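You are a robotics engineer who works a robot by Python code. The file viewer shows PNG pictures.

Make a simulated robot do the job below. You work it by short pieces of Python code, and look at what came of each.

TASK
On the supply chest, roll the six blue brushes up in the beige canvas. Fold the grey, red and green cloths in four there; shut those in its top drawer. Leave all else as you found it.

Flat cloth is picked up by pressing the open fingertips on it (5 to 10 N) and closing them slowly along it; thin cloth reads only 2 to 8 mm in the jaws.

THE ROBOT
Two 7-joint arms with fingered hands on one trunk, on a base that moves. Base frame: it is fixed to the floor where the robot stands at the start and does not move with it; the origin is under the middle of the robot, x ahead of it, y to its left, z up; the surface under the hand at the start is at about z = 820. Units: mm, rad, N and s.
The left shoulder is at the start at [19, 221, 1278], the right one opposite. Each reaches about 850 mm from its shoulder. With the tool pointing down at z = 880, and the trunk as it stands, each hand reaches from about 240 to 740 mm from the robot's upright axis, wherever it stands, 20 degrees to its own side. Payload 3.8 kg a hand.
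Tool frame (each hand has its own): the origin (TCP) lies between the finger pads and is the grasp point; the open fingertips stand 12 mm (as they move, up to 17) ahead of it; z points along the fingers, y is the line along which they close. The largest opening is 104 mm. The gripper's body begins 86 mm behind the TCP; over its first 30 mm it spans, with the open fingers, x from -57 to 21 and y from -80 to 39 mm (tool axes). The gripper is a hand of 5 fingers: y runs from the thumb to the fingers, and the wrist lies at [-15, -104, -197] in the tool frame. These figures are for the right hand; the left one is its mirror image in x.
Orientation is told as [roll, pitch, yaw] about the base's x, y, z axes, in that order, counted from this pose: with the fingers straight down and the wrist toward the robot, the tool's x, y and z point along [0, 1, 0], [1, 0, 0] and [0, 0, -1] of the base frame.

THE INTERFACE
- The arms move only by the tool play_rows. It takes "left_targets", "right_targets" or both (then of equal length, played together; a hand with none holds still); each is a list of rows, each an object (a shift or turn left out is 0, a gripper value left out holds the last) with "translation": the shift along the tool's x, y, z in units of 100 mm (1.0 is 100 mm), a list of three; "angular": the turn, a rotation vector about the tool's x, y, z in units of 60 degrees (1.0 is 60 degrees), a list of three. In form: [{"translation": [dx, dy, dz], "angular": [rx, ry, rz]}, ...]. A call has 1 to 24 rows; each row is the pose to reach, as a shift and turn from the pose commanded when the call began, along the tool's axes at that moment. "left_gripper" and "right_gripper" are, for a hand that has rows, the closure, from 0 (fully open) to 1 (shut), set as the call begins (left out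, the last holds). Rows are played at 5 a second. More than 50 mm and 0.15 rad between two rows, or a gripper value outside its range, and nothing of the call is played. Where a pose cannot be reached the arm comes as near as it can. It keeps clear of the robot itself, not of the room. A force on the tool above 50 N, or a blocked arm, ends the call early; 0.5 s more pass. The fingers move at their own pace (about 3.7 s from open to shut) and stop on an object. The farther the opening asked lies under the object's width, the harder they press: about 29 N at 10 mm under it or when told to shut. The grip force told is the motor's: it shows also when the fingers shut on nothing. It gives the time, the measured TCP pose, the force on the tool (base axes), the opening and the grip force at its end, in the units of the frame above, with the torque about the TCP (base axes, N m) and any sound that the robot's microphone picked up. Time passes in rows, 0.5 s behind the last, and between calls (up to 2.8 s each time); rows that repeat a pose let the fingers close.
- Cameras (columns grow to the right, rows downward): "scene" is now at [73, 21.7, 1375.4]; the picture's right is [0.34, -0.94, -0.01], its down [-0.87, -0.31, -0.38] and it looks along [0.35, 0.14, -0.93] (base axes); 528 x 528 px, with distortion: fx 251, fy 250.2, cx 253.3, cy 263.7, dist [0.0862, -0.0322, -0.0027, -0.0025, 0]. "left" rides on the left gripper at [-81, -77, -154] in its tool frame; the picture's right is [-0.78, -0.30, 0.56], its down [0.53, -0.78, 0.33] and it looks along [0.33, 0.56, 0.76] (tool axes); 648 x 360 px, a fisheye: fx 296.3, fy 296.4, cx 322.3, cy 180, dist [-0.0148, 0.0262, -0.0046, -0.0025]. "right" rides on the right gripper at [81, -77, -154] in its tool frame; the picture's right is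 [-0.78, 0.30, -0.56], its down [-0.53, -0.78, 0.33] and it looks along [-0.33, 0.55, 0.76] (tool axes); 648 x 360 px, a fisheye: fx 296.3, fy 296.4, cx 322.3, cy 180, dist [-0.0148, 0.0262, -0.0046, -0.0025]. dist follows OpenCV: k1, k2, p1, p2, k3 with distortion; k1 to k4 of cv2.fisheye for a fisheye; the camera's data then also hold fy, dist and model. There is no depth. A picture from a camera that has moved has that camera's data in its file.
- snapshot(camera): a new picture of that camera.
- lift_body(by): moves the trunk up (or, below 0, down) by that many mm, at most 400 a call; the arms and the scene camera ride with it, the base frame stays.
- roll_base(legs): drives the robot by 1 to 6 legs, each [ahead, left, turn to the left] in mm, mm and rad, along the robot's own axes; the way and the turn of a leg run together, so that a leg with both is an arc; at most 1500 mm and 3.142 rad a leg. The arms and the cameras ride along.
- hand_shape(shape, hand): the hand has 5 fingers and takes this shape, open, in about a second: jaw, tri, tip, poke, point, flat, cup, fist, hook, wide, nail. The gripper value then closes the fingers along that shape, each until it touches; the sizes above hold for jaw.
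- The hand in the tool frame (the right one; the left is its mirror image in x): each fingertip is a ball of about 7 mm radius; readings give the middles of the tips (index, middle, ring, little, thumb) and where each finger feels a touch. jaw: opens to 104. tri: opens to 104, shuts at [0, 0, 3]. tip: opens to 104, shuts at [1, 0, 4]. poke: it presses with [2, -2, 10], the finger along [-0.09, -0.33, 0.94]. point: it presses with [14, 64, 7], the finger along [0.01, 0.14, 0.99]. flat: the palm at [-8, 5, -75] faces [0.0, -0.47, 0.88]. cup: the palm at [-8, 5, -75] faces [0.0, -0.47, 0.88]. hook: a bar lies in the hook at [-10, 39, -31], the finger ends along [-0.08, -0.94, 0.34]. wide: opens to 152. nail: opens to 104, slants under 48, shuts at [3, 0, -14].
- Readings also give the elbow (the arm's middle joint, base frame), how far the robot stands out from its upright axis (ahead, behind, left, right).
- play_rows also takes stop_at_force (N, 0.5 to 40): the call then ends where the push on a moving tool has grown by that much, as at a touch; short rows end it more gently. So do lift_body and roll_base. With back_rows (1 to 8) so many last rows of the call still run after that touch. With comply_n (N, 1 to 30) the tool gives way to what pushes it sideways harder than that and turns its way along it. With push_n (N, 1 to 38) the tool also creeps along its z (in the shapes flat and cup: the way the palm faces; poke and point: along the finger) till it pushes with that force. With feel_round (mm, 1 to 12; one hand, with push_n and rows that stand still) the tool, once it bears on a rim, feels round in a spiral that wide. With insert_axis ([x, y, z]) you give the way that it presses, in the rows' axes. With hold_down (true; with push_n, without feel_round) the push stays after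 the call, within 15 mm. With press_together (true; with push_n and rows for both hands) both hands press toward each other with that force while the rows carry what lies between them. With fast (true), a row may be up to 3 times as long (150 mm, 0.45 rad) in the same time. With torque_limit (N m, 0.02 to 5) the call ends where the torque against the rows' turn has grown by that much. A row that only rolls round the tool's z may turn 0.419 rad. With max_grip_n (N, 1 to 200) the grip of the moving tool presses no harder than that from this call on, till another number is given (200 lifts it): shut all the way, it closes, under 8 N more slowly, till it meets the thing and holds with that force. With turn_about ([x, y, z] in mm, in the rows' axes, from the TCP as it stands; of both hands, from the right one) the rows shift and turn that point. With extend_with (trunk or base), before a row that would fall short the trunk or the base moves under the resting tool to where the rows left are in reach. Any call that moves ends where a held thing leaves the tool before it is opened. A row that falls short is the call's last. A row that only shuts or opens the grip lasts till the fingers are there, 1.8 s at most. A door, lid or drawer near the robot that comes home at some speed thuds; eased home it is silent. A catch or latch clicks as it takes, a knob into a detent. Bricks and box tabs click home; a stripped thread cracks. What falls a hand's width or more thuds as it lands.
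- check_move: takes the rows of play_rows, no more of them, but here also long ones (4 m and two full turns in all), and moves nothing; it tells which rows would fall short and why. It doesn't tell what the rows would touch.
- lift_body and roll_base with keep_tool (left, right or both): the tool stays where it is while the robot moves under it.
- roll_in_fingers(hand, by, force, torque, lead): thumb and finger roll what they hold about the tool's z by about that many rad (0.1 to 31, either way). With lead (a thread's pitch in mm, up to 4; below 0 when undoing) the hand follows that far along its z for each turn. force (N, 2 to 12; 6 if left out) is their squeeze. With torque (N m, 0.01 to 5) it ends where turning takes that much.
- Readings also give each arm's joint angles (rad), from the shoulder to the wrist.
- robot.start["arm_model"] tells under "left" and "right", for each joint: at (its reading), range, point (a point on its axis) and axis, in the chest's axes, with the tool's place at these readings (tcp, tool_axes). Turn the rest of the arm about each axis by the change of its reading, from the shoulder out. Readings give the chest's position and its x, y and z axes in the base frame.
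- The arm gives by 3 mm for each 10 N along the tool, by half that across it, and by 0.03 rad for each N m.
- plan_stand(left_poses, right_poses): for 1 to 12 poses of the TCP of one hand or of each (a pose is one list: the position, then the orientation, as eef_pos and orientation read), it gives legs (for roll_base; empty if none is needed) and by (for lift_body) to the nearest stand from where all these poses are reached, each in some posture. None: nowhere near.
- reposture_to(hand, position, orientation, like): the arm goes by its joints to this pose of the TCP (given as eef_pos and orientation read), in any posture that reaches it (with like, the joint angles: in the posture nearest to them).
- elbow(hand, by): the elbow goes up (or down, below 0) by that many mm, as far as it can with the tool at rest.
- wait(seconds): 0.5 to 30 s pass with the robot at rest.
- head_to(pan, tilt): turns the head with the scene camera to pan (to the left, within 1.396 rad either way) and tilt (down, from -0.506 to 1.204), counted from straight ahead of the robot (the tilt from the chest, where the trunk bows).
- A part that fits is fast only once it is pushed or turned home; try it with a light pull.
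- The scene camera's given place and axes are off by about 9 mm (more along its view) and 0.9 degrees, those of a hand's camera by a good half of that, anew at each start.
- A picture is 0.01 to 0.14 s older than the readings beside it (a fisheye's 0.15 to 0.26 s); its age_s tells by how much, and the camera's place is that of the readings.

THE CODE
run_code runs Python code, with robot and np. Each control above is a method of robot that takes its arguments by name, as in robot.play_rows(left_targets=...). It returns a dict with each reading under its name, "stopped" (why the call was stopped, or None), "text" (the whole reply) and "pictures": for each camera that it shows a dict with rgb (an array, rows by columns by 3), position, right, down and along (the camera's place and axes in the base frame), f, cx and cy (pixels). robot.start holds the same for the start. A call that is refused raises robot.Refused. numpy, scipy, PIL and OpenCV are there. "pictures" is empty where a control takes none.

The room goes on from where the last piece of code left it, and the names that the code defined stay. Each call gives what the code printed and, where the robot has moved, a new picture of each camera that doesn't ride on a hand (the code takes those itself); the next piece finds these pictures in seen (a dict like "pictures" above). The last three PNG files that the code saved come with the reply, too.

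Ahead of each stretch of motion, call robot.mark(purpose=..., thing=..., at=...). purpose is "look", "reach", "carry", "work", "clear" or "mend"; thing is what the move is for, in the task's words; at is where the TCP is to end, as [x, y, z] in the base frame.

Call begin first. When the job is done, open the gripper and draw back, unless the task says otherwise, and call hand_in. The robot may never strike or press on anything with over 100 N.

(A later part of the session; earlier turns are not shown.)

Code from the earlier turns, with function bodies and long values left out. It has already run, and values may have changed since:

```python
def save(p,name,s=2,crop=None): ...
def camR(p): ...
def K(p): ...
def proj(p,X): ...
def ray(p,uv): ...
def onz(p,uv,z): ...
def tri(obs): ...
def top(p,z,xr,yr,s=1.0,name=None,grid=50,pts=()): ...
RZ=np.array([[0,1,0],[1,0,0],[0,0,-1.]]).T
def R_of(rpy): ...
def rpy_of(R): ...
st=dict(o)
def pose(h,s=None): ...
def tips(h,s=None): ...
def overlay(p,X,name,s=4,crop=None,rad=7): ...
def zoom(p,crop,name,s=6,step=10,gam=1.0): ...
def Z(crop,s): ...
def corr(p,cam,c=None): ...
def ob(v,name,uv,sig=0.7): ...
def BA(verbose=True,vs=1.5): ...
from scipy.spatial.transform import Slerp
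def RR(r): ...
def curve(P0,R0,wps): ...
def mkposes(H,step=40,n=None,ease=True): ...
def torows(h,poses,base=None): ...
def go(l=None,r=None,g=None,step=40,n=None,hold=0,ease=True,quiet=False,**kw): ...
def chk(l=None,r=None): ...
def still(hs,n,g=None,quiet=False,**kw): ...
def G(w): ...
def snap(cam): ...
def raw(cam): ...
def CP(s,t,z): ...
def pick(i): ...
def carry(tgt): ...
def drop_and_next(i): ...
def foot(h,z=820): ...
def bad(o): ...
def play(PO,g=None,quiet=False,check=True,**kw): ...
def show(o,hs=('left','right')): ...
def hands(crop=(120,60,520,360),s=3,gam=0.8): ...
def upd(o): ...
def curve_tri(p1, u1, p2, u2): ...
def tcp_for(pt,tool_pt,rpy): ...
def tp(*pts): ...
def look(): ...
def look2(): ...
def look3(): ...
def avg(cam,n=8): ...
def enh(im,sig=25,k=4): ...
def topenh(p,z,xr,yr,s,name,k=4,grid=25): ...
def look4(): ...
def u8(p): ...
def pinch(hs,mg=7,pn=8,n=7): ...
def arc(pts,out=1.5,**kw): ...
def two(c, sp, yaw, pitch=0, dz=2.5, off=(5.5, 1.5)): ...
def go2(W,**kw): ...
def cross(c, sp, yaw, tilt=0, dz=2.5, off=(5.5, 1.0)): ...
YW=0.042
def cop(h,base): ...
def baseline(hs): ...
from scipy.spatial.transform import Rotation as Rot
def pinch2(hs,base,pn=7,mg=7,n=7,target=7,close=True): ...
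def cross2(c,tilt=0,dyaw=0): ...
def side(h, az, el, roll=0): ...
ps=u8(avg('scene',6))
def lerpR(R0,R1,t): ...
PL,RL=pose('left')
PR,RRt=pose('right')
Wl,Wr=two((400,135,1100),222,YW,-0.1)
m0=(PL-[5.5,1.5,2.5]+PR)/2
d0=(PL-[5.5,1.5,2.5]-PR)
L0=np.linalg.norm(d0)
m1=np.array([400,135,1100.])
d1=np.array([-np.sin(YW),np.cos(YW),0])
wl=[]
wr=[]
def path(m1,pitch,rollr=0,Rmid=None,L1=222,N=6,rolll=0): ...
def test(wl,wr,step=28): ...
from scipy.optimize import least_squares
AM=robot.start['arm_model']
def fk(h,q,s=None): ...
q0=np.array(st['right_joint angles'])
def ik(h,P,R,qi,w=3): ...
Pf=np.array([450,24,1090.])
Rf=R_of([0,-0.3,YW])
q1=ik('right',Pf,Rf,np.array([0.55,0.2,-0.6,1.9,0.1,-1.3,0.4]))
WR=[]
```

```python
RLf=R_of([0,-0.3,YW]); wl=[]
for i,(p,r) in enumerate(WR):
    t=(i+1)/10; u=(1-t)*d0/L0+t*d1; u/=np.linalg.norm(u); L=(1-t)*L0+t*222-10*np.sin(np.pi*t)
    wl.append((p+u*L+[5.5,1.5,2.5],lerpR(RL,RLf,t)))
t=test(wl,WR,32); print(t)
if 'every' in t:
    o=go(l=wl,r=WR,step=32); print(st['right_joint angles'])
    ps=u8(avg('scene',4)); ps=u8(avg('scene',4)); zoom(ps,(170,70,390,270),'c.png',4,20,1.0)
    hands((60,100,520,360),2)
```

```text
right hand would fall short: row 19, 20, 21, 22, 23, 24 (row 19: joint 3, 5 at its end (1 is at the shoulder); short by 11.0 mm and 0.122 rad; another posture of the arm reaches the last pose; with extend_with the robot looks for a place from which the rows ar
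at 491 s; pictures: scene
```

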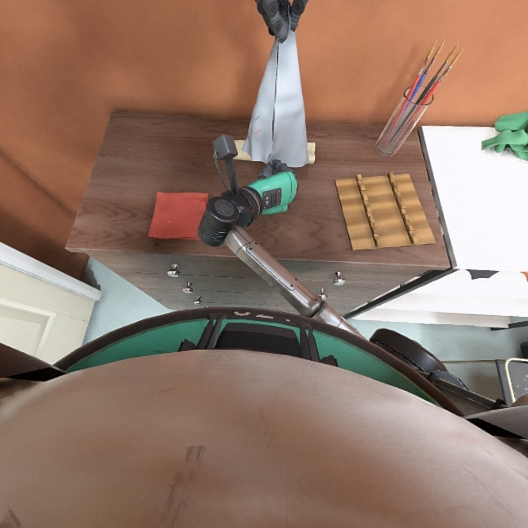

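```python
for Pf,rp in (((470,40,1040),[0.15,-0.45,YW]),((480,60,1020),[0.35,-0.5,0.1]),((450,24,1090),[0,-0.3,YW])):
    q1=ik('right',np.array(Pf,float),R_of(rp),np.array([0.3,0.45,-0.5,2.0,0.4,-1.0,0.2])); print(np.round(q1,2))
    for t in np.linspace(0,1,6):
        p,r,e,w_=fk('right',(1-t)*q0+t*q1); print('  ',np.round(t,1),np.round(p),'z',np.round(r[:,2],2),'W',np.round(w_))
```

```text
[ 0.07  0.32 -0.36  2.31 -0.03 -1.16  0.53]
   0.0 [468. 142. 955.] z [ 0.87  0.13 -0.48] W [ 274.  218. 1036.]
   0.2 [ 511.  160. 1107.] z [0.91 0.41 0.09] W [ 294.  172. 1057.]
   0.4 [ 478.  205. 1198.] z [0.63 0.74 0.24] W [ 306.  123. 1081.]
   0.6 [ 446.  238. 1178.] z [ 0.44  0.89 -0.11] W [ 311.   74. 1107.]
   0.8 [ 457.  189. 1095.] z [ 0.43  0.67 -0.61] W [ 307.   29. 1137.]
   1.0 [ 470.   40. 1040.] z [ 0.42  0.17 -0.89] W [ 294.  -12. 1168.]
[-0.    0.33 -0.28  2.21  0.26 -0.87  0.42]
   0.0 [468. 142. 955.] z [ 0.87  0.13 -0.48] W [ 274.  218. 1036.]
   0.2 [ 516.  141. 1079.] z [0.94 0.35 0.02] W [ 296.  167. 1047.]
   0.4 [ 504.  165. 1164.] z [0.74 0.64 0.22] W [ 312.  113. 1061.]
   0.6 [ 478.  192. 1164.] z [ 0.54  0.84 -0.  ] W [ 320.   59. 1079.]
   0.8 [ 474.  168. 1095.] z [ 0.46  0.76 -0.45] W [ 319.    7. 1101.]
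   1.0 [ 480.   60. 1020.] z [ 0.41  0.39 -0.82] W [ 311.  -39. 1128.]
[ 0.34  0.37 -0.43  2.37  0.04 -1.63  0.54]
   0.0 [468. 142. 955.] z [ 0.87  0.13 -0.48] W [ 274.  218. 1036.]
   0.2 [ 514.  186. 1139.] z [0.85 0.51 0.15] W [ 301.  173. 1073.]
   0.4 [ 458.  251. 1235.] z [0.45 0.87 0.2 ] W [ 317.  126. 1115.]
   0.6 [ 419.  278. 1196.] z [ 0.26  0.92 -0.29] W [ 322.   80. 1159.]
   0.8 [ 442.  197. 1114.] z [ 0.32  0.54 -0.78] W [ 313.   38. 1205.]
   1.0 [ 450.   24. 1090.] z [ 0.3   0.01 -0.96] W [ 293.    2. 1248.]
at 491 s; pictures: none, as the robot has not moved
```

```python
def spread_path(rollr,pr_,pl_,yr=0.0,x0=385):
    wl,wr=path((x0+25,135,1090),pl_,0)
    RRf=R_of([rollr,pr_,YW+yr]); wr=[(p,lerpR(RRt,RRf,(i+1)/6)) for i,(p,_) in enumerate(wr)]
    sl=[];sr=[]
    for c in ((x0-25,134,1065),(400,135,1000),(500,139,900),(575,142,850)):
        a,b=two(c,222,YW,0); sl.append((a[0],R_of([0,pl_*(600-c[0])/240,YW]))); sr.append((b[0],RRf))
    return wl+sl,wr+sr
for a in ((0.3,-0.4,-0.2),(0.5,-0.4,-0.2),(0.6,-0.3,-0.2),(0.4,-0.5,-0.2,-0.3),(0.3,-0.3,-0.2,-0.4),(0.2,-0.5,-0.2)):
    print(a,test(*spread_path(*a)))
```

```text
(0.3, -0.4, -0.2) left hand would fall short: row 14, 15 (row 14: joint 4 at its end (1 is at the shoulder); short by 6.0 mm and 0.0 rad; another posture of the arm reaches the last pose; with extend_with the robot looks for a place from which the rows are in reach)
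(0.5, -0.4, -0.2) left hand would fall short: row 14, 15 (row 14: joint 4 at its end (1 is at the shoulder); short by 8.0 mm and 0.0 rad; another posture of the arm reaches the last pose; with extend_with the robot looks for a place from which the rows are in reach)
(0.6, -0.3, -0.2) left hand would fall short: row 14, 15 (row 14: joint 4 at its end (1 is at the shoulder); short by 8.0 mm and 0.0 rad; another posture of the arm reaches the last pose; with extend_with the robot looks for a place from which the rows are in reach)
(0.4, -0.5, -0.2, -0.3) left hand would fall short: row 14, 15 (row 14: joint 4 at its end (1 is at the shoulder); short by 8.0 mm and 0.0 rad; another posture of the arm reaches the last pose; with extend_with the robot looks for a place from which the rows are in reach)
(0.3, -0.3, -0.2, -0.4) left hand would fall short: row 14, 15 (row 14: joint 4 at its end (1 is at the shoulder); short by 8.0 mm and 0.0 rad; another posture of the arm reaches the last pose; with extend_with the robot looks for a place from which the rows are in reach)
(0.2, -0.5, -0.2) left hand would fall short: row 14, 15 (row 14: joint 4 at its end (1 is at the shoulder); short by 5.0 mm and 0.0 rad; another posture of the arm reaches the last pose; with extend_with the robot looks for a place from which the rows are in reach)
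at 491 s; pictures: scene
```

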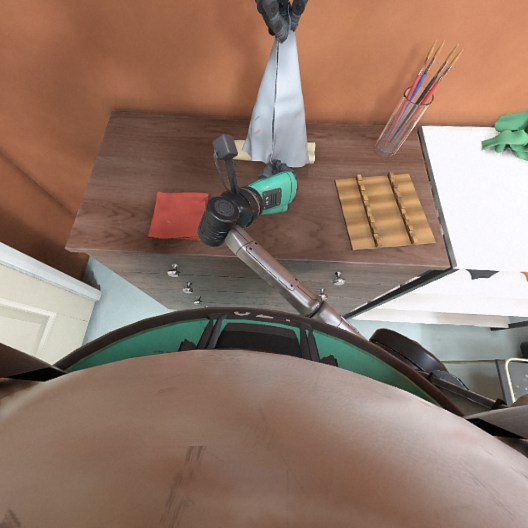

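```python
def test(wl,wr,step=28):
    PO=mkposes({k:v for k,v in (('left',wl),('right',wr)) if v is not None},step,None,True); N=len(next(iter(PO.values()))); idx=np.unique(np.linspace(0,N-1,min(N,24)).round().astype(int))
    t=robot.check_move(**{h+'_targets':torows(h,[PO[h][i] for i in idx]) for h in PO})['text']
    return ' | '.join(l[:170] for l in t.split('\n') if 'fingertips' not in l)
for a in ((0.15,-0.4,0),(0.3,-0.4,0),(0.45,-0.4,0),(0.3,-0.3,0,-0.3),(0.2,-0.55,0)):
    print(a,test(*spread_path(*a)))
```

```text
(0.15, -0.4, 0) right hand would fall short: row 12, 13, 14, 15, 16, 17, 18, 19, 20, 21, 22, 23, 24 (row 12: the arm would meet the robot's body; short by 22.0 mm and 0.175 rad; another 
(0.3, -0.4, 0) right hand would fall short: row 10, 11, 12, 13, 14, 15, 16, 17, 18, 19, 20, 21, 22, 23, 24 (row 10: joint 5 at its end (1 is at the shoulder); short by 4.0 mm and 0.035 
(0.45, -0.4, 0) right hand would fall short: row 10, 11, 12, 13, 14, 15 (row 10: joint 5 at its end (1 is at the shoulder); short by 7.0 mm and 0.052 rad; another posture of the arm reac
(0.3, -0.3, 0, -0.3) right hand would fall short: row 13, 14, 15, 16, 17, 18, 19, 20, 21, 22, 23, 24 (row 13: joint 4, 5 at its end (1 is at the shoulder); short by 13.0 mm and 0.105 rad; ano
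(0.2, -0.55, 0) right hand would fall short: row 11, 12, 13, 14, 15, 16 (row 11: joint 4, 5 at its end (1 is at the shoulder); short by 3.0 mm and 0.017 rad; another posture of the arm r
at 491 s; pictures: scene
```

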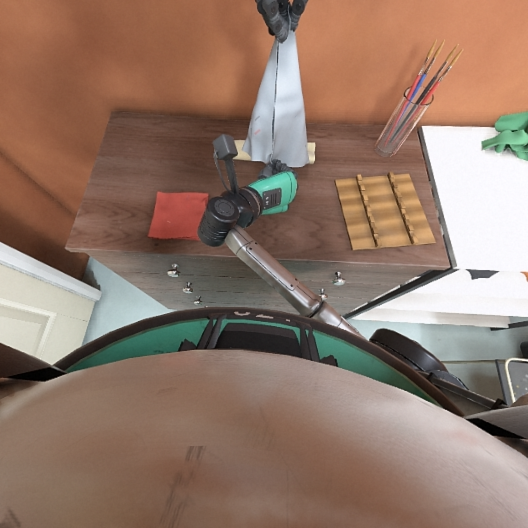

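```python
wl=[]
for i,(p,r) in enumerate(WR[:4]):
    t=(i+1)/10; tt=t*1.7; u=(1-tt)*d0/L0+tt*d1; u/=np.linalg.norm(u); L=L0-30*(i+1)/4
    wl.append((p+u*L+[5.5,1.5,2.5],lerpR(RL,R_of([-0.1,-0.1,YW]),(i+1)/4*0.8)))
print([np.round(w[0]) for w in wl])
t=test(wl,WR[:4],32); print(t)
if 'every' in t:
    o=go(l=wl,r=WR[:4],step=32); print(st['right_joint angles'],st['right_elbow'])
```

```text
[array([ 521.,  182., 1182.]), array([ 521.,  222., 1172.]), array([ 516.,  259., 1142.]), array([ 507.,  277., 1102.])]
every row is in reach
t 495.0 stopped: None
  left [506.9, 276.9, 1101.6] [-0.138, -0.089, 0.344] F [0.4, 0.0, -0.2] w 0.0 ff 6.9
  right [493.4, 99.6, 1017.7] [1.298, -0.66, -0.58] F [-2.7, -1.0, -1.9] w 0.0 ff 8.6
[0.426, 0.773, -1.138, 1.883, 1.756, 0.803, -0.182] [117.1, -265.0, 1073.0]
at 495 s; pictures: scene
```

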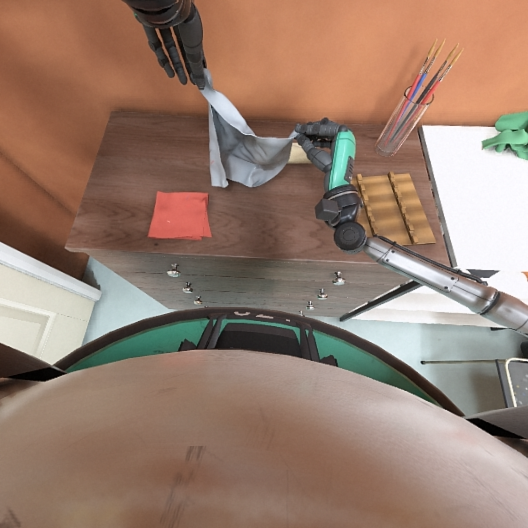

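```python
q0=np.array(st['right_joint angles']); PLs=pose('left')[0]-[5.5,1.5,2.5]; P0=pose('right')[0]
Rgoal=R_of([0.3,-0.4,YW])
def cost(q1):
    r=[]
    for t in np.linspace(0,1,7)[1:]:
        p,R_,e,w_=fk('right',(1-t)*q0+t*q1); dd=np.linalg.norm(p-PLs)
        r+=[3*max(0,dd-212),3*max(0,150-dd),*(0.5*(p-P0)),max(0,1000-p[2])]
    r+=list(60*Rot.from_matrix(R_.T@Rgoal).as_rotvec()); r+=[400*max(0,q1[5]+0.6),100*max(0,q1[4]-0.9)]; r+=list(10*(q1-q0))
    return np.array(r)
q1=least_squares(cost,np.array([0.2,0.6,-0.5,2.1,0.7,-0.7,0.2])).x; print(np.round(q1,2))
for t in np.linspace(0,1,7):
    p,R_,e,w_=fk('right',(1-t)*q0+t*q1); print(np.round(t,2),np.round(p),round(np.linalg.norm(p-PLs)),'z',np.round(R_[:,2],2),'x',np.round(R_[:,0],2),'E',np.round(e),'W',np.round(w_))
rpy=Rot.from_matrix(R_@RZ.T).as_euler('xyz'); print(rpy)
```

```text
[ 0.47  0.8  -0.66  1.89  1.14 -0.58  0.36]
0.0 [ 494.   99. 1018.] 194 z [ 0.67  0.71 -0.21] x [-0.35  0.55  0.76] E [ 117. -265. 1073.] W [298.  -5. 984.]
0.17 [ 494.  122. 1035.] 166 z [ 0.54  0.81 -0.24] x [-0.45  0.51  0.73] E [ 120. -267. 1076.] W [ 320.  -15. 1004.]
0.33 [ 492.  136. 1043.] 150 z [ 0.41  0.86 -0.31] x [-0.51  0.49  0.7 ] E [ 123. -269. 1079.] W [ 340.  -27. 1025.]
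0.5 [ 490.  140. 1041.] 148 z [ 0.3   0.86 -0.41] x [-0.54  0.51  0.67] E [ 125. -271. 1082.] W [ 358.  -40. 1047.]
0.67 [ 491.  132. 1033.] 158 z [ 0.21  0.82 -0.53] x [-0.54  0.55  0.64] E [ 128. -273. 1085.] W [ 373.  -54. 1070.]
0.83 [ 495.  112. 1021.] 181 z [ 0.14  0.74 -0.66] x [-0.51  0.62  0.59] E [ 130. -275. 1089.] W [ 387.  -69. 1094.]
1.0 [ 502.   80. 1009.] 215 z [ 0.09  0.63 -0.77] x [-0.44  0.72  0.54] E [ 132. -277. 1092.] W [ 398.  -85. 1118.]
[ 0.606 -0.345  0.318]
at 495 s; pictures: none, as the robot has not moved
```

```python
o=upd(robot.reposture_to(hand='right',position=[float(v) for v in p],orientation=[float(v) for v in rpy],like=[float(v) for v in q1])); show(o); print(st['right_joint angles'])
if st['right_joint angles'][5]<0:
    W=[two((420,135,1090),224,YW,0)]
    o=go(l=[((470,262,1098),[-0.06,-0.04,0.18]),W[0][0]],r=[((468,50,1052),[0.28,-0.18,0.18]),W[0][1]],step=28); print(st['right_joint angles'])
ps=u8(avg('scene',4)); ps=u8(avg('scene',4)); zoom(ps,(170,70,390,270),'c.png',4,20,1.0)
hands((60,100,520,360),2)
```

```text
Traceback (most recent call last):
  File "code168", line 1, in <module>
    o=upd(robot.reposture_to(hand='right',position=[float(v) for v in p],orientation=[float(v) for v in rpy],like=[float(v) for v in q1])); show(o); print(st['right_joint angles'])
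          ~~~~~~~~~~~~~~~~~~^^^^^^^^^^^^^^^^^^^^^^^^^^^^^^^^^^^^^^^^^^^^^^^^^^^^^^^^^^^^^^^^^^^^^^^^^^^^^^^^^^^^^^^^^^^^^^^^^^^^^^^^^^^^^
Refused: it found no way there; nothing moved
at 496 s; pictures: scene
```

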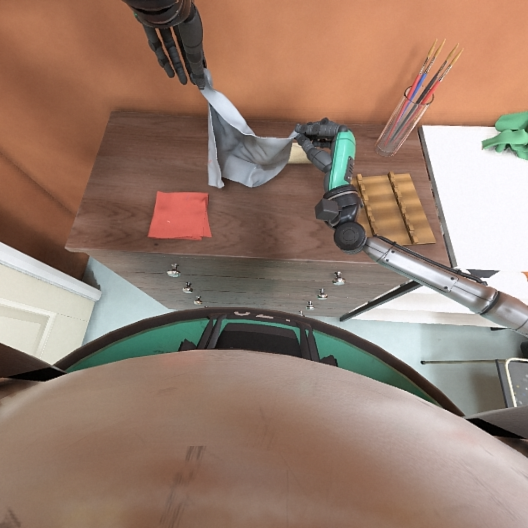

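```python
Wm=[fk('right',(1-t)*q0+t*q1)[:2] for t in np.linspace(0,1,7)[1:]]
Wf=two((430,135,1085),224,YW,0)
print(test(None,Wm))
print(test(None,Wm+[((468,50,1052),[0.28,-0.18,0.18]),Wf[1]]))
for j5 in (1.756,1.5):
  qa=q0.copy(); qa[5]=-0.5; qa[4]=j5
  Wm2=[]
  for t in np.linspace(0,1,9)[1:]:
    qq=(1-t)*q0+t*qa
    def f(x): return np.r_[fk('right',np.r_[x,qq[4:]])[0]-P0,60*(x-qq[:4])]
    x=least_squares(f,qq[:4]).x; Wm2.append(fk('right',np.r_[x,qq[4:]])[:2])
  print(np.round(x,2),np.round(Wm2[-1][1][:,2],2),test(None,Wm2+[((468,50,1052),[0.28,-0.18,0.18]),Wf[1]]))
```

```text
every row is in reach
every row is in reach
[ 0.66  0.85 -0.88  1.77] [-0.02  0.69 -0.73] every row is in reach
[ 0.67  0.86 -0.87  1.84] [ 0.11  0.56 -0.82] every row is in reach
at 496 s; pictures: scene
```

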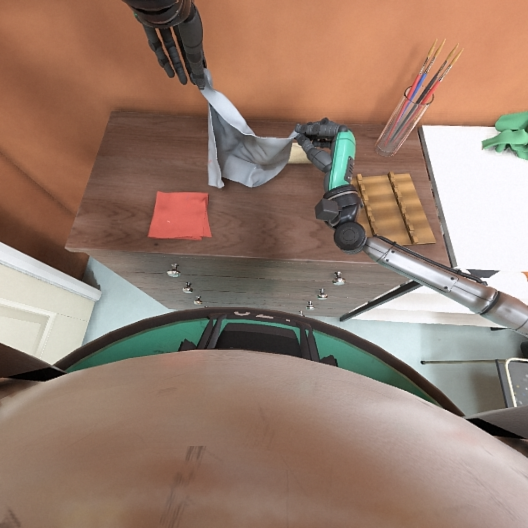

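```python
PLn,RLn=pose('left'); RLe=R_of(Wf[0][1])
wl=[(PLn+(np.array([490,270,1098.])-PLn)*(i+1)/8,lerpR(RLn,RLe,0.08*(i+1))) for i in range(8)]+[((465,258,1094),lerpR(RLn,RLe,0.85)),Wf[0]]
wr=Wm2+[((468,55,1052),[0.28,-0.18,0.18]),Wf[1]]
t=test(wl,wr,30); print(t)
if 'every' in t:
    o=go(l=wl,r=wr,step=30); print(st['right_joint angles'])
ps=u8(avg('scene',4)); ps=u8(avg('scene',4)); zoom(ps,(170,70,390,270),'c.png',4,20,1.0)
hands((60,100,520,360),2)
```

```text
every row is in reach
t 502.0 stopped: None
  left [430.7, 247.6, 1087.5] [0.001, -0.004, 0.043] F [0.6, -3.2, 0.1] w 0.0 ff 7.0
  right [433.9, 23.0, 1084.9] [0.0, 0.002, 0.044] F [0.0, 3.1, -0.8] w 0.0 ff 7.7
[1.459, 0.955, -1.414, 2.241, 0.92, -1.442, 1.255]
at 502 s; pictures: scene, c.png, a.png, b.png
```

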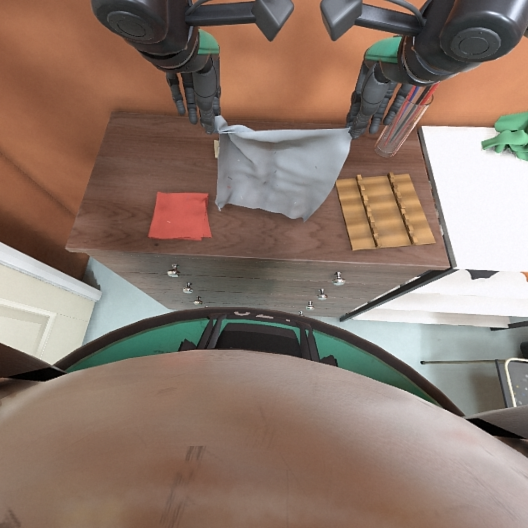

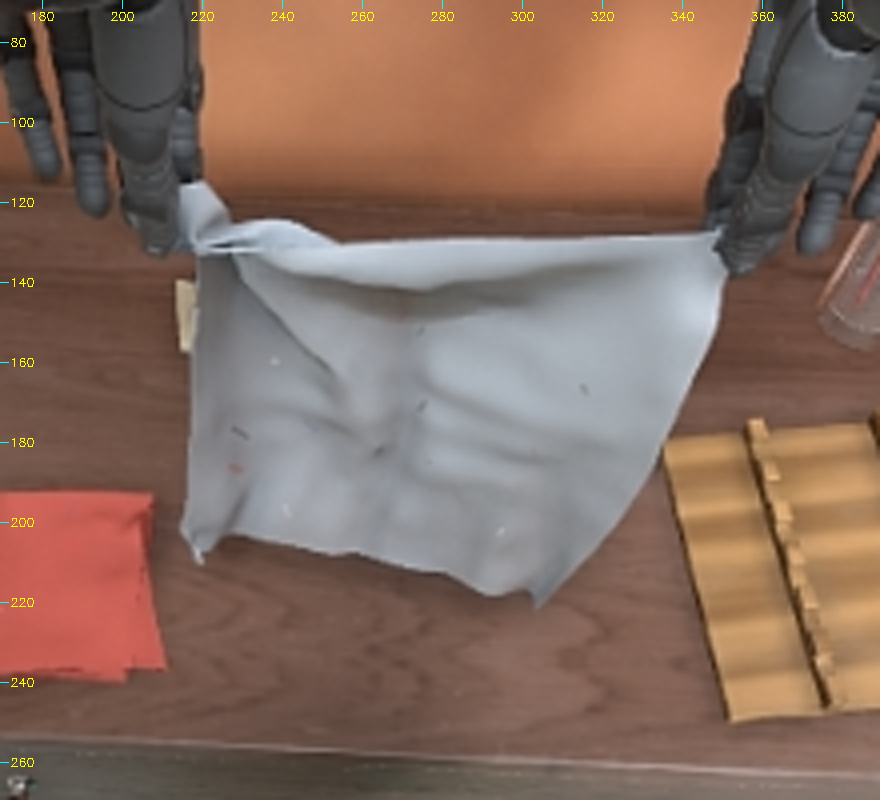

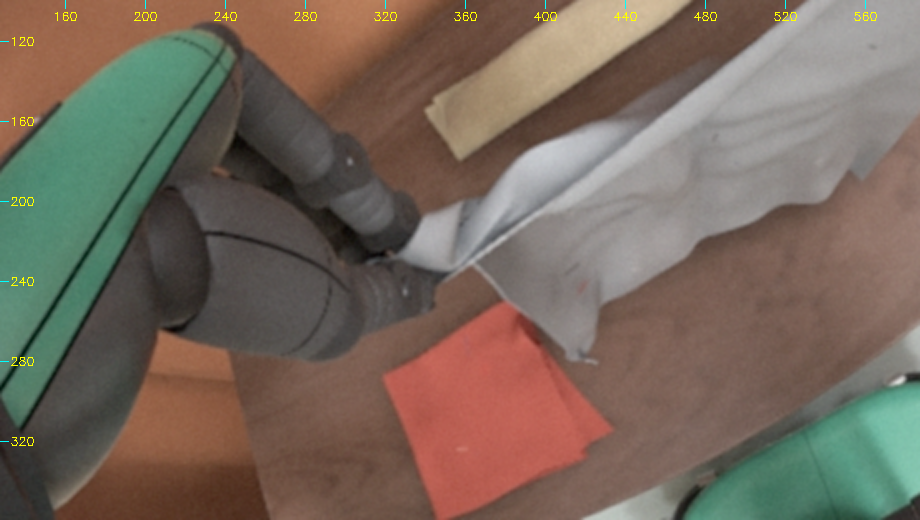

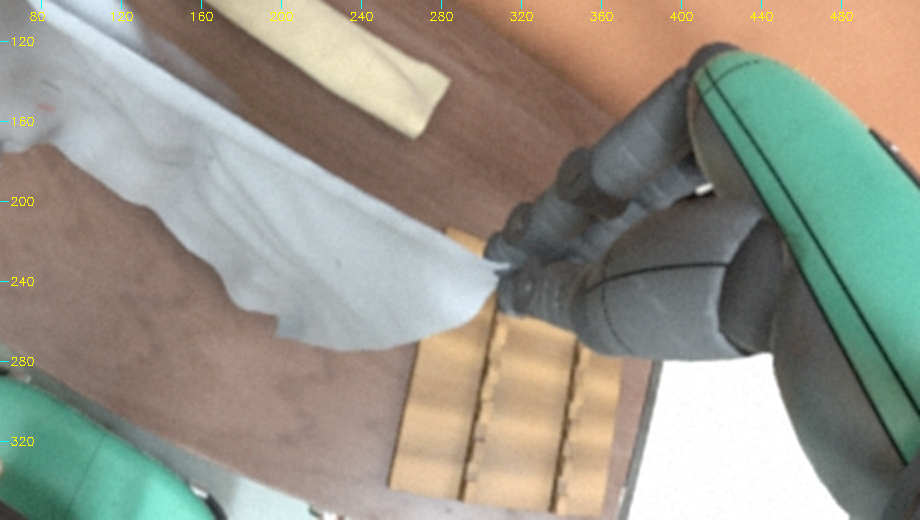

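```python
robot.mark(purpose='work',thing='grey cloth',at=[582,28,845])
W=[two((375,131,1080),223,YW,0.1),two((345,130,1060),223,YW,0.15),two((368,131,1028),223,YW,0.12),two((420,133,972),223,YW,0.05),two((500,136,897),223,YW,0),two((555,138,857),223,YW,0),two((578,139,846),223,YW,0)]
print(test([w[0] for w in W],[w[1] for w in W],22))
o=go2(W,step=22)
ps=u8(avg('scene',4)); top(ps,824,(300,640),(-40,310),3,'c.png',grid=25)
hands((60,100,520,360),2)
```

```text
every row is in reach
t 507.5 stopped: None
  left [577.4, 252.6, 847.6] [0.004, 0.005, 0.039] F [0.2, -2.9, 0.1] w 0.0 ff 7.2
  right [583.1, 29.2, 846.7] [0.002, 0.003, 0.044] F [0.0, 2.4, -0.5] w 0.0 ff 7.7
at 508 s; pictures: scene, c.png, a.png, b.png
```

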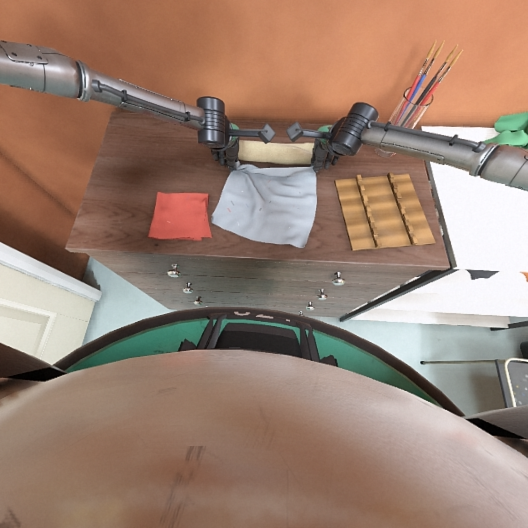

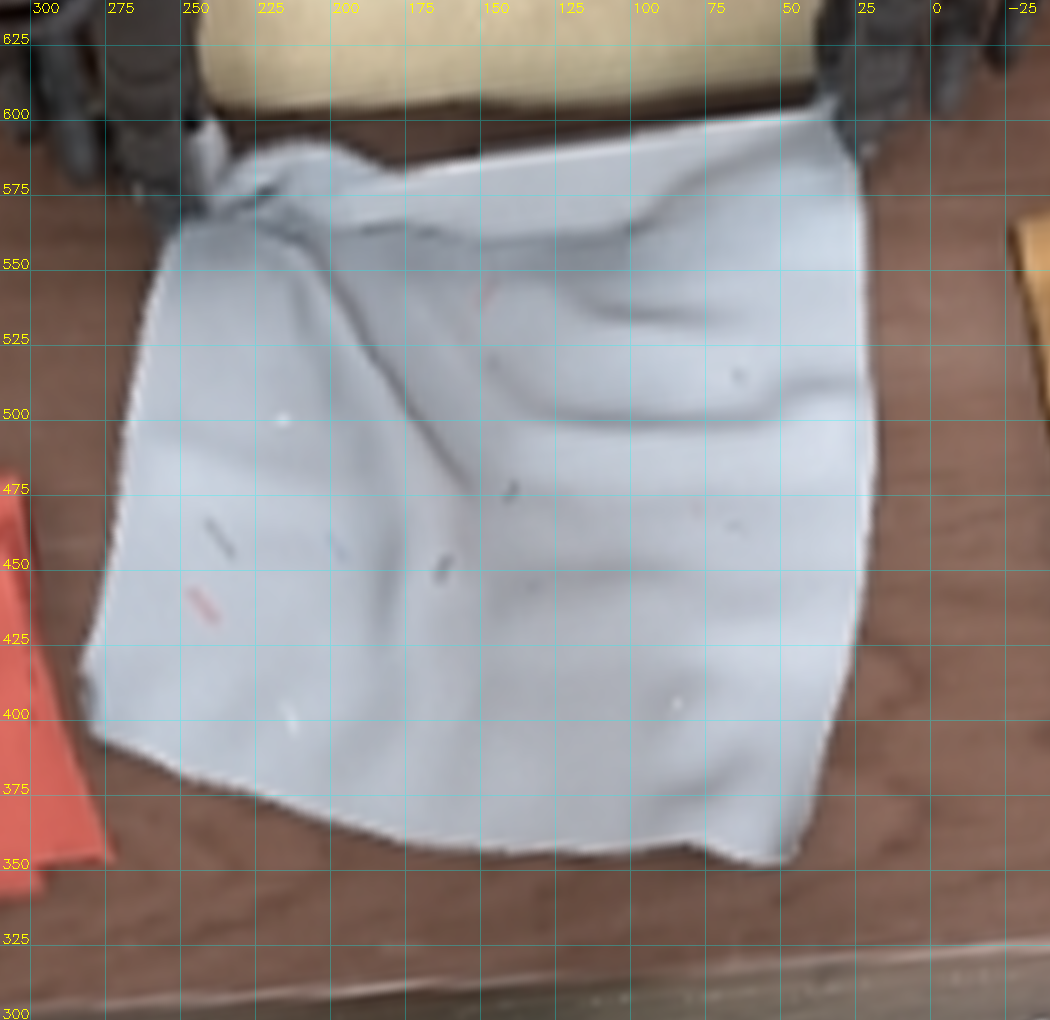

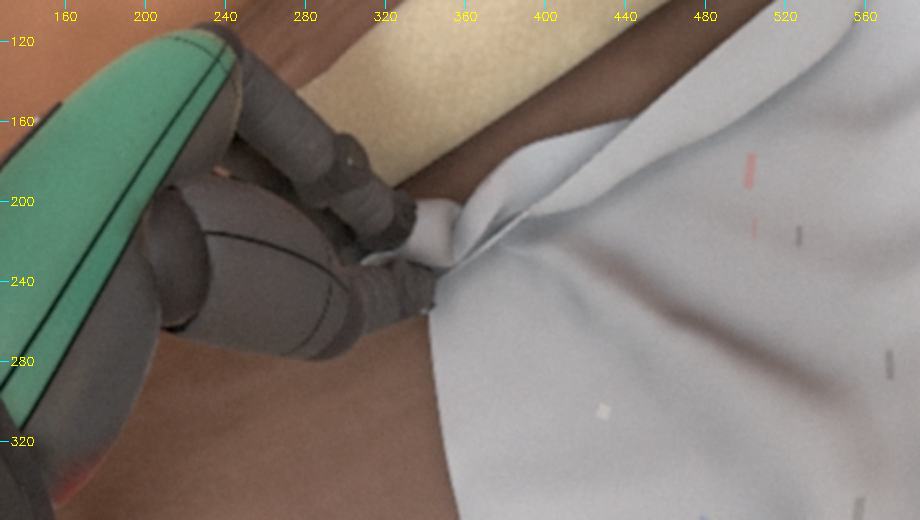

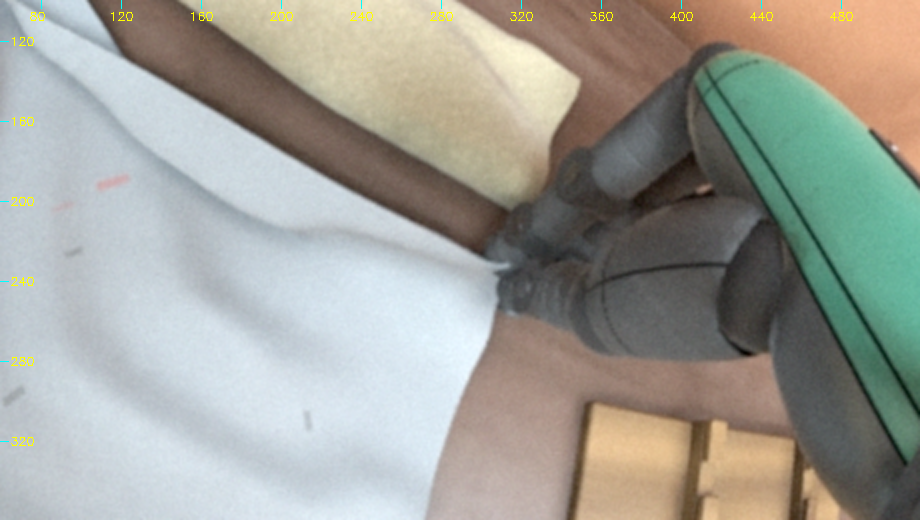

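```python
robot.mark(purpose='clear',thing='grey cloth',at=[540,280,920])
o=go(l=[((575,250,856),[0,0,YW])],n=3,hold=1,g={'left':G(30)},quiet=True)
o=go(l=[((572,272,880),[0,0,YW]),((520,290,925),[0,0,YW])],step=22)
ps=u8(avg('scene',4)); top(ps,824,(300,640),(-40,310),3,'c.png',grid=25)
zoom(raw('left'),(280,60,648,360),'a.png',3,40,0.8)
```

```text
t 510.4 stopped: None
  left [520.1, 290.1, 925.5] [0.0, 0.002, 0.045] F [0.0, 0.3, -0.4] w 29.5 ff 0.1
at 510 s; pictures: scene, c.png, a.png
```

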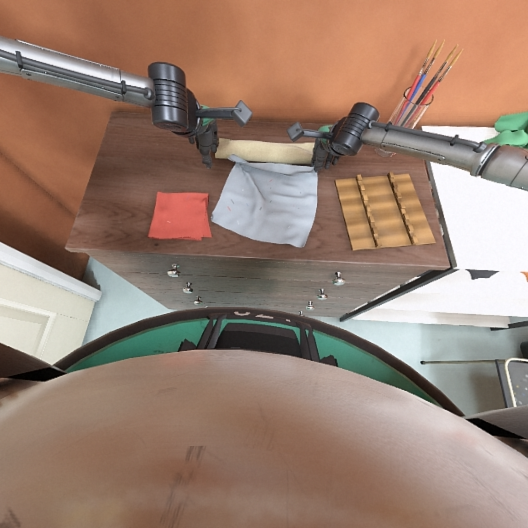

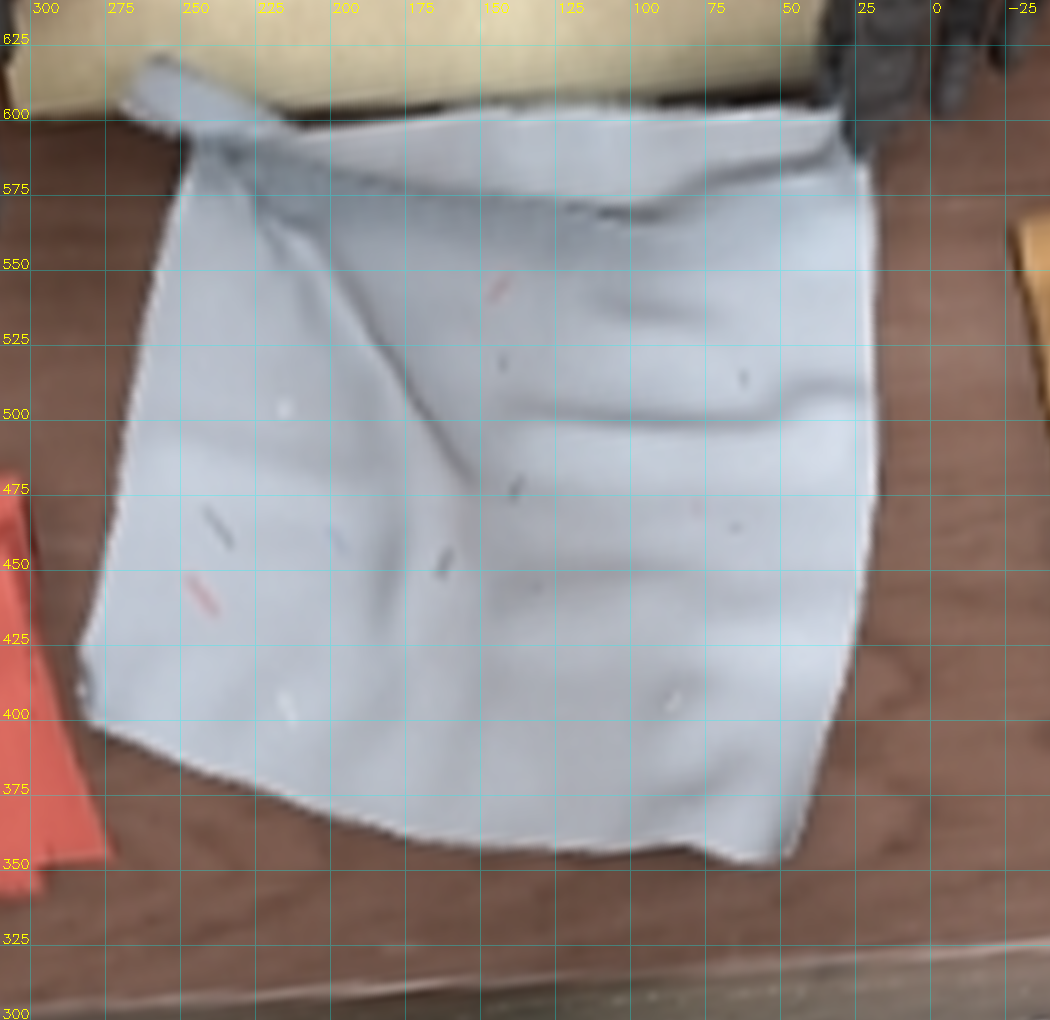

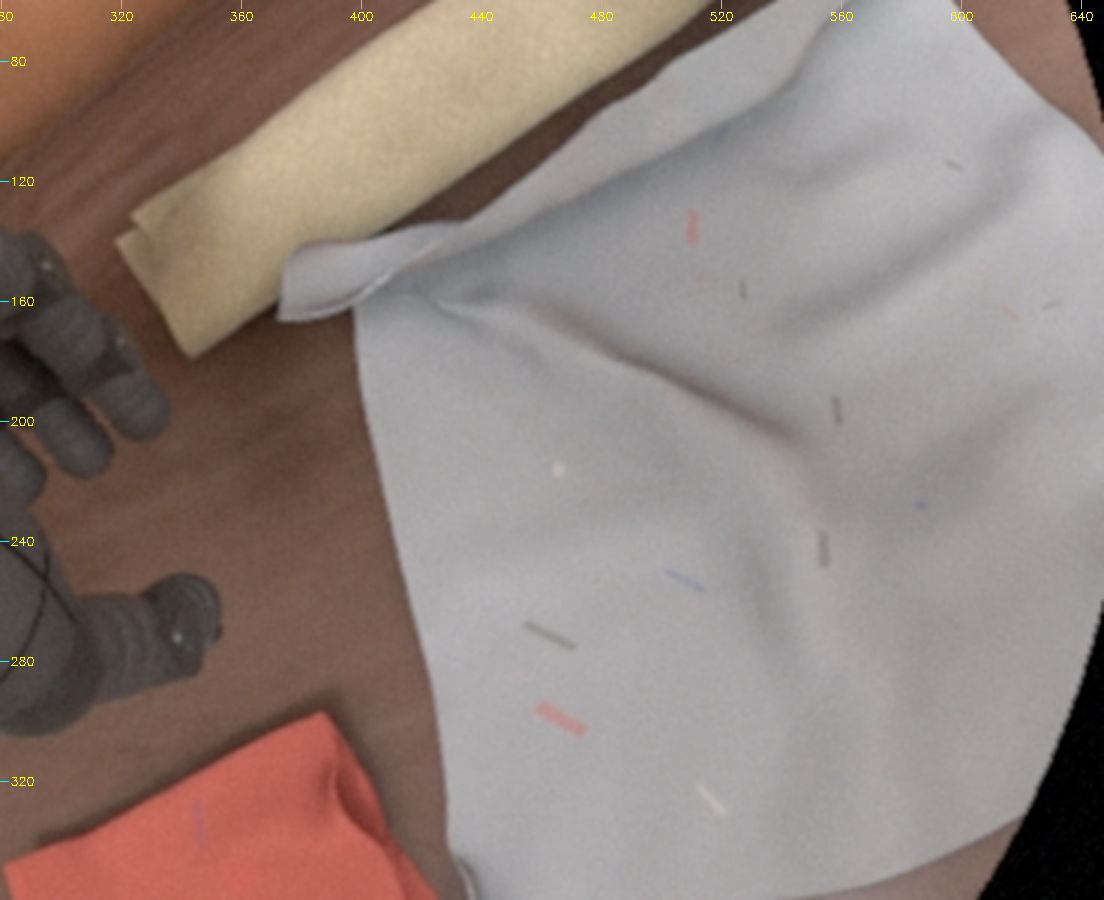

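```python
robot.mark(purpose='clear',thing='grey cloth',at=[490,-10,925])
o=go(r=[((585,25,848),[0,0,YW])],n=3,hold=1,g={'right':G(30)},quiet=True)
o=go(r=[((582,8,878),[0,0,YW]),((490,-5,925),[0,0,YW])],step=22)
ps=u8(avg('scene',6)); top(ps,824,(300,640),(-40,310),3,'c.png',grid=25)
pl=u8(avg('left',4)); zoom(pl,(350,110,480,200),'a.png',8,10,0.8)
pr=u8(avg('right',4)); zoom(pr,(0,20,380,360),'b.png',3,40,0.9)
```

```text
t 513.6 stopped: None
  right [490.2, -5.6, 925.4] [0.002, -0.003, 0.042] F [0.3, -0.3, -0.4] w 32.1 ff 0.2
at 514 s; pictures: scene, c.png, a.png, b.png
```

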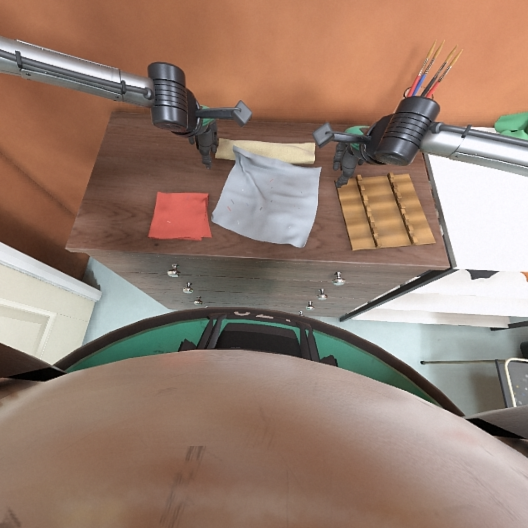

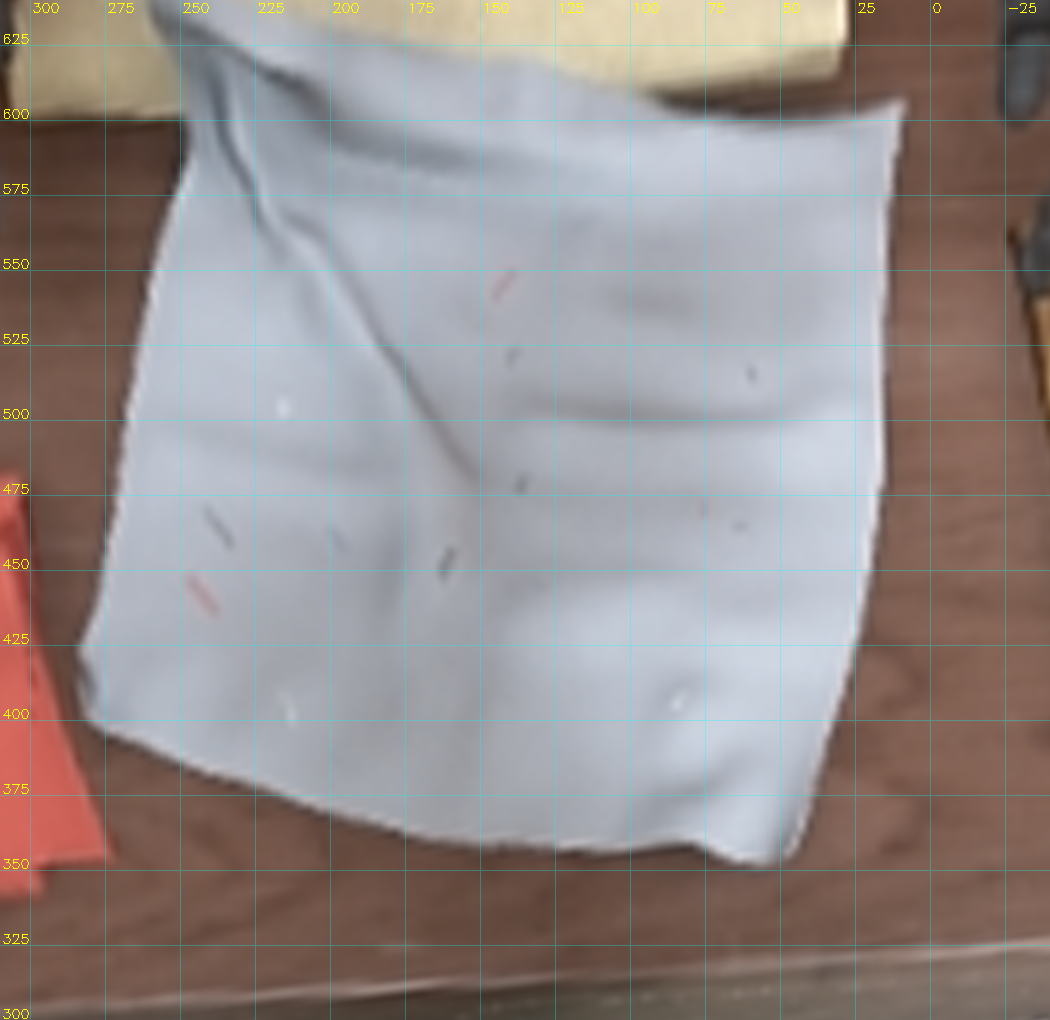

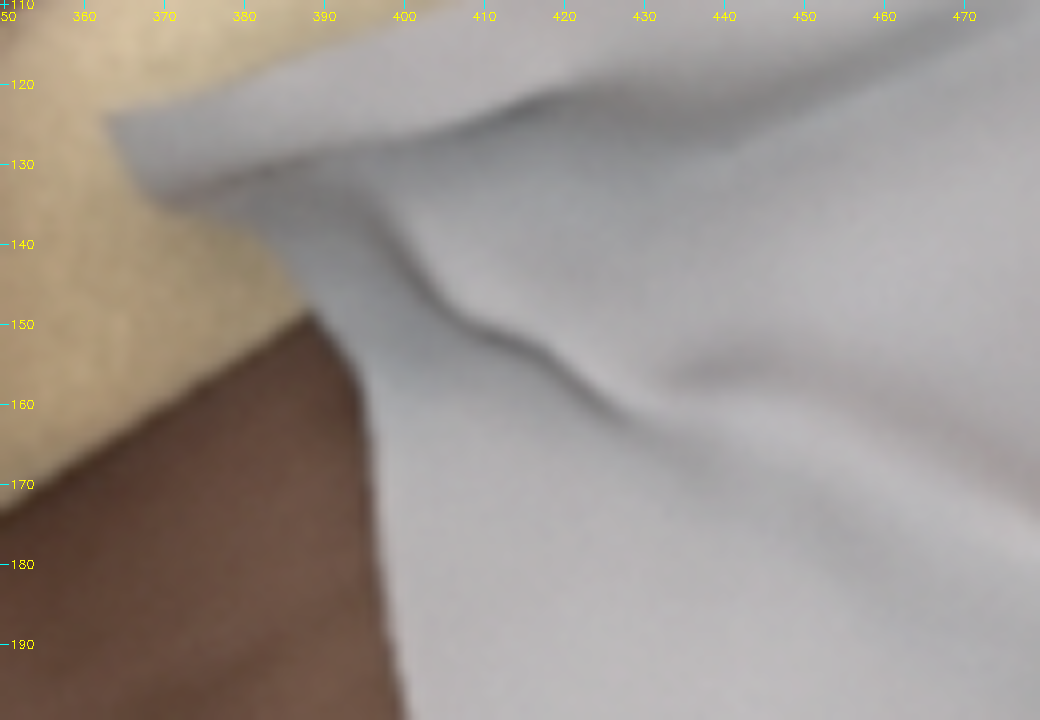

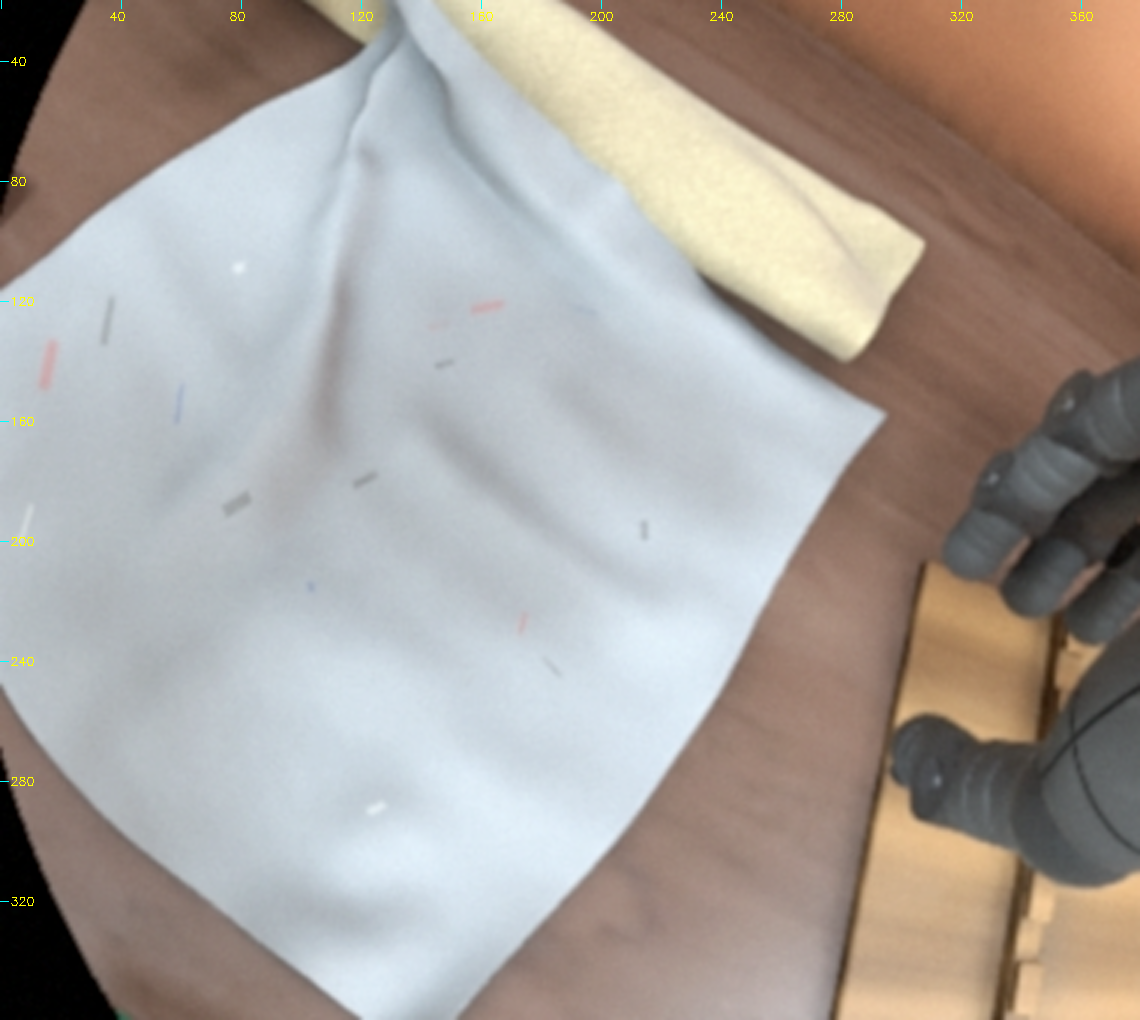

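```python
ps=u8(avg('scene',10))
zoom(ps,(203,140,263,235),'a.png',11,10,1.0)
zoom(ps,(280,155,330,255),'b.png',10,10,1.0)
zoom(pl,(380,290,520,360),'c.png',8,10,0.8)
for uv in ((363,124),(369,135),(382,139),(394,157)):
    print(uv,[np.round(onz(pl,uv,z)[0]) for z in (824,840,855)],[np.round(proj(ps,onz(pl,uv,z)-[5.5,1.5,2.5])[0],1) for z in (824,840,855)])
```

```text
(363, 124) [array([656., 262., 824.]), array([642., 259., 840.]), array([630., 256., 855.])] [array([233.1, 146.6]), array([233.3, 145.6]), array([233.4, 144.6])]
(369, 135) [array([638., 261., 824.]), array([626., 258., 840.]), array([615., 255., 855.])] [array([232.5, 151.4]), array([232.6, 150.2]), array([232.8, 149. ])]
(382, 139) [array([624., 251., 824.]), array([613., 248., 840.]), array([603., 246., 855.])] [array([235.5, 155.5]), array([235.6, 154.2]), array([235.6, 152.8])]
(394, 157) [array([598., 248., 824.]), array([589., 246., 840.]), array([580., 244., 855.])] [array([235.2, 163. ]), array([235.2, 161.3]), array([235.3, 159.7])]
at 514 s; pictures: a.png, b.png, c.png
```

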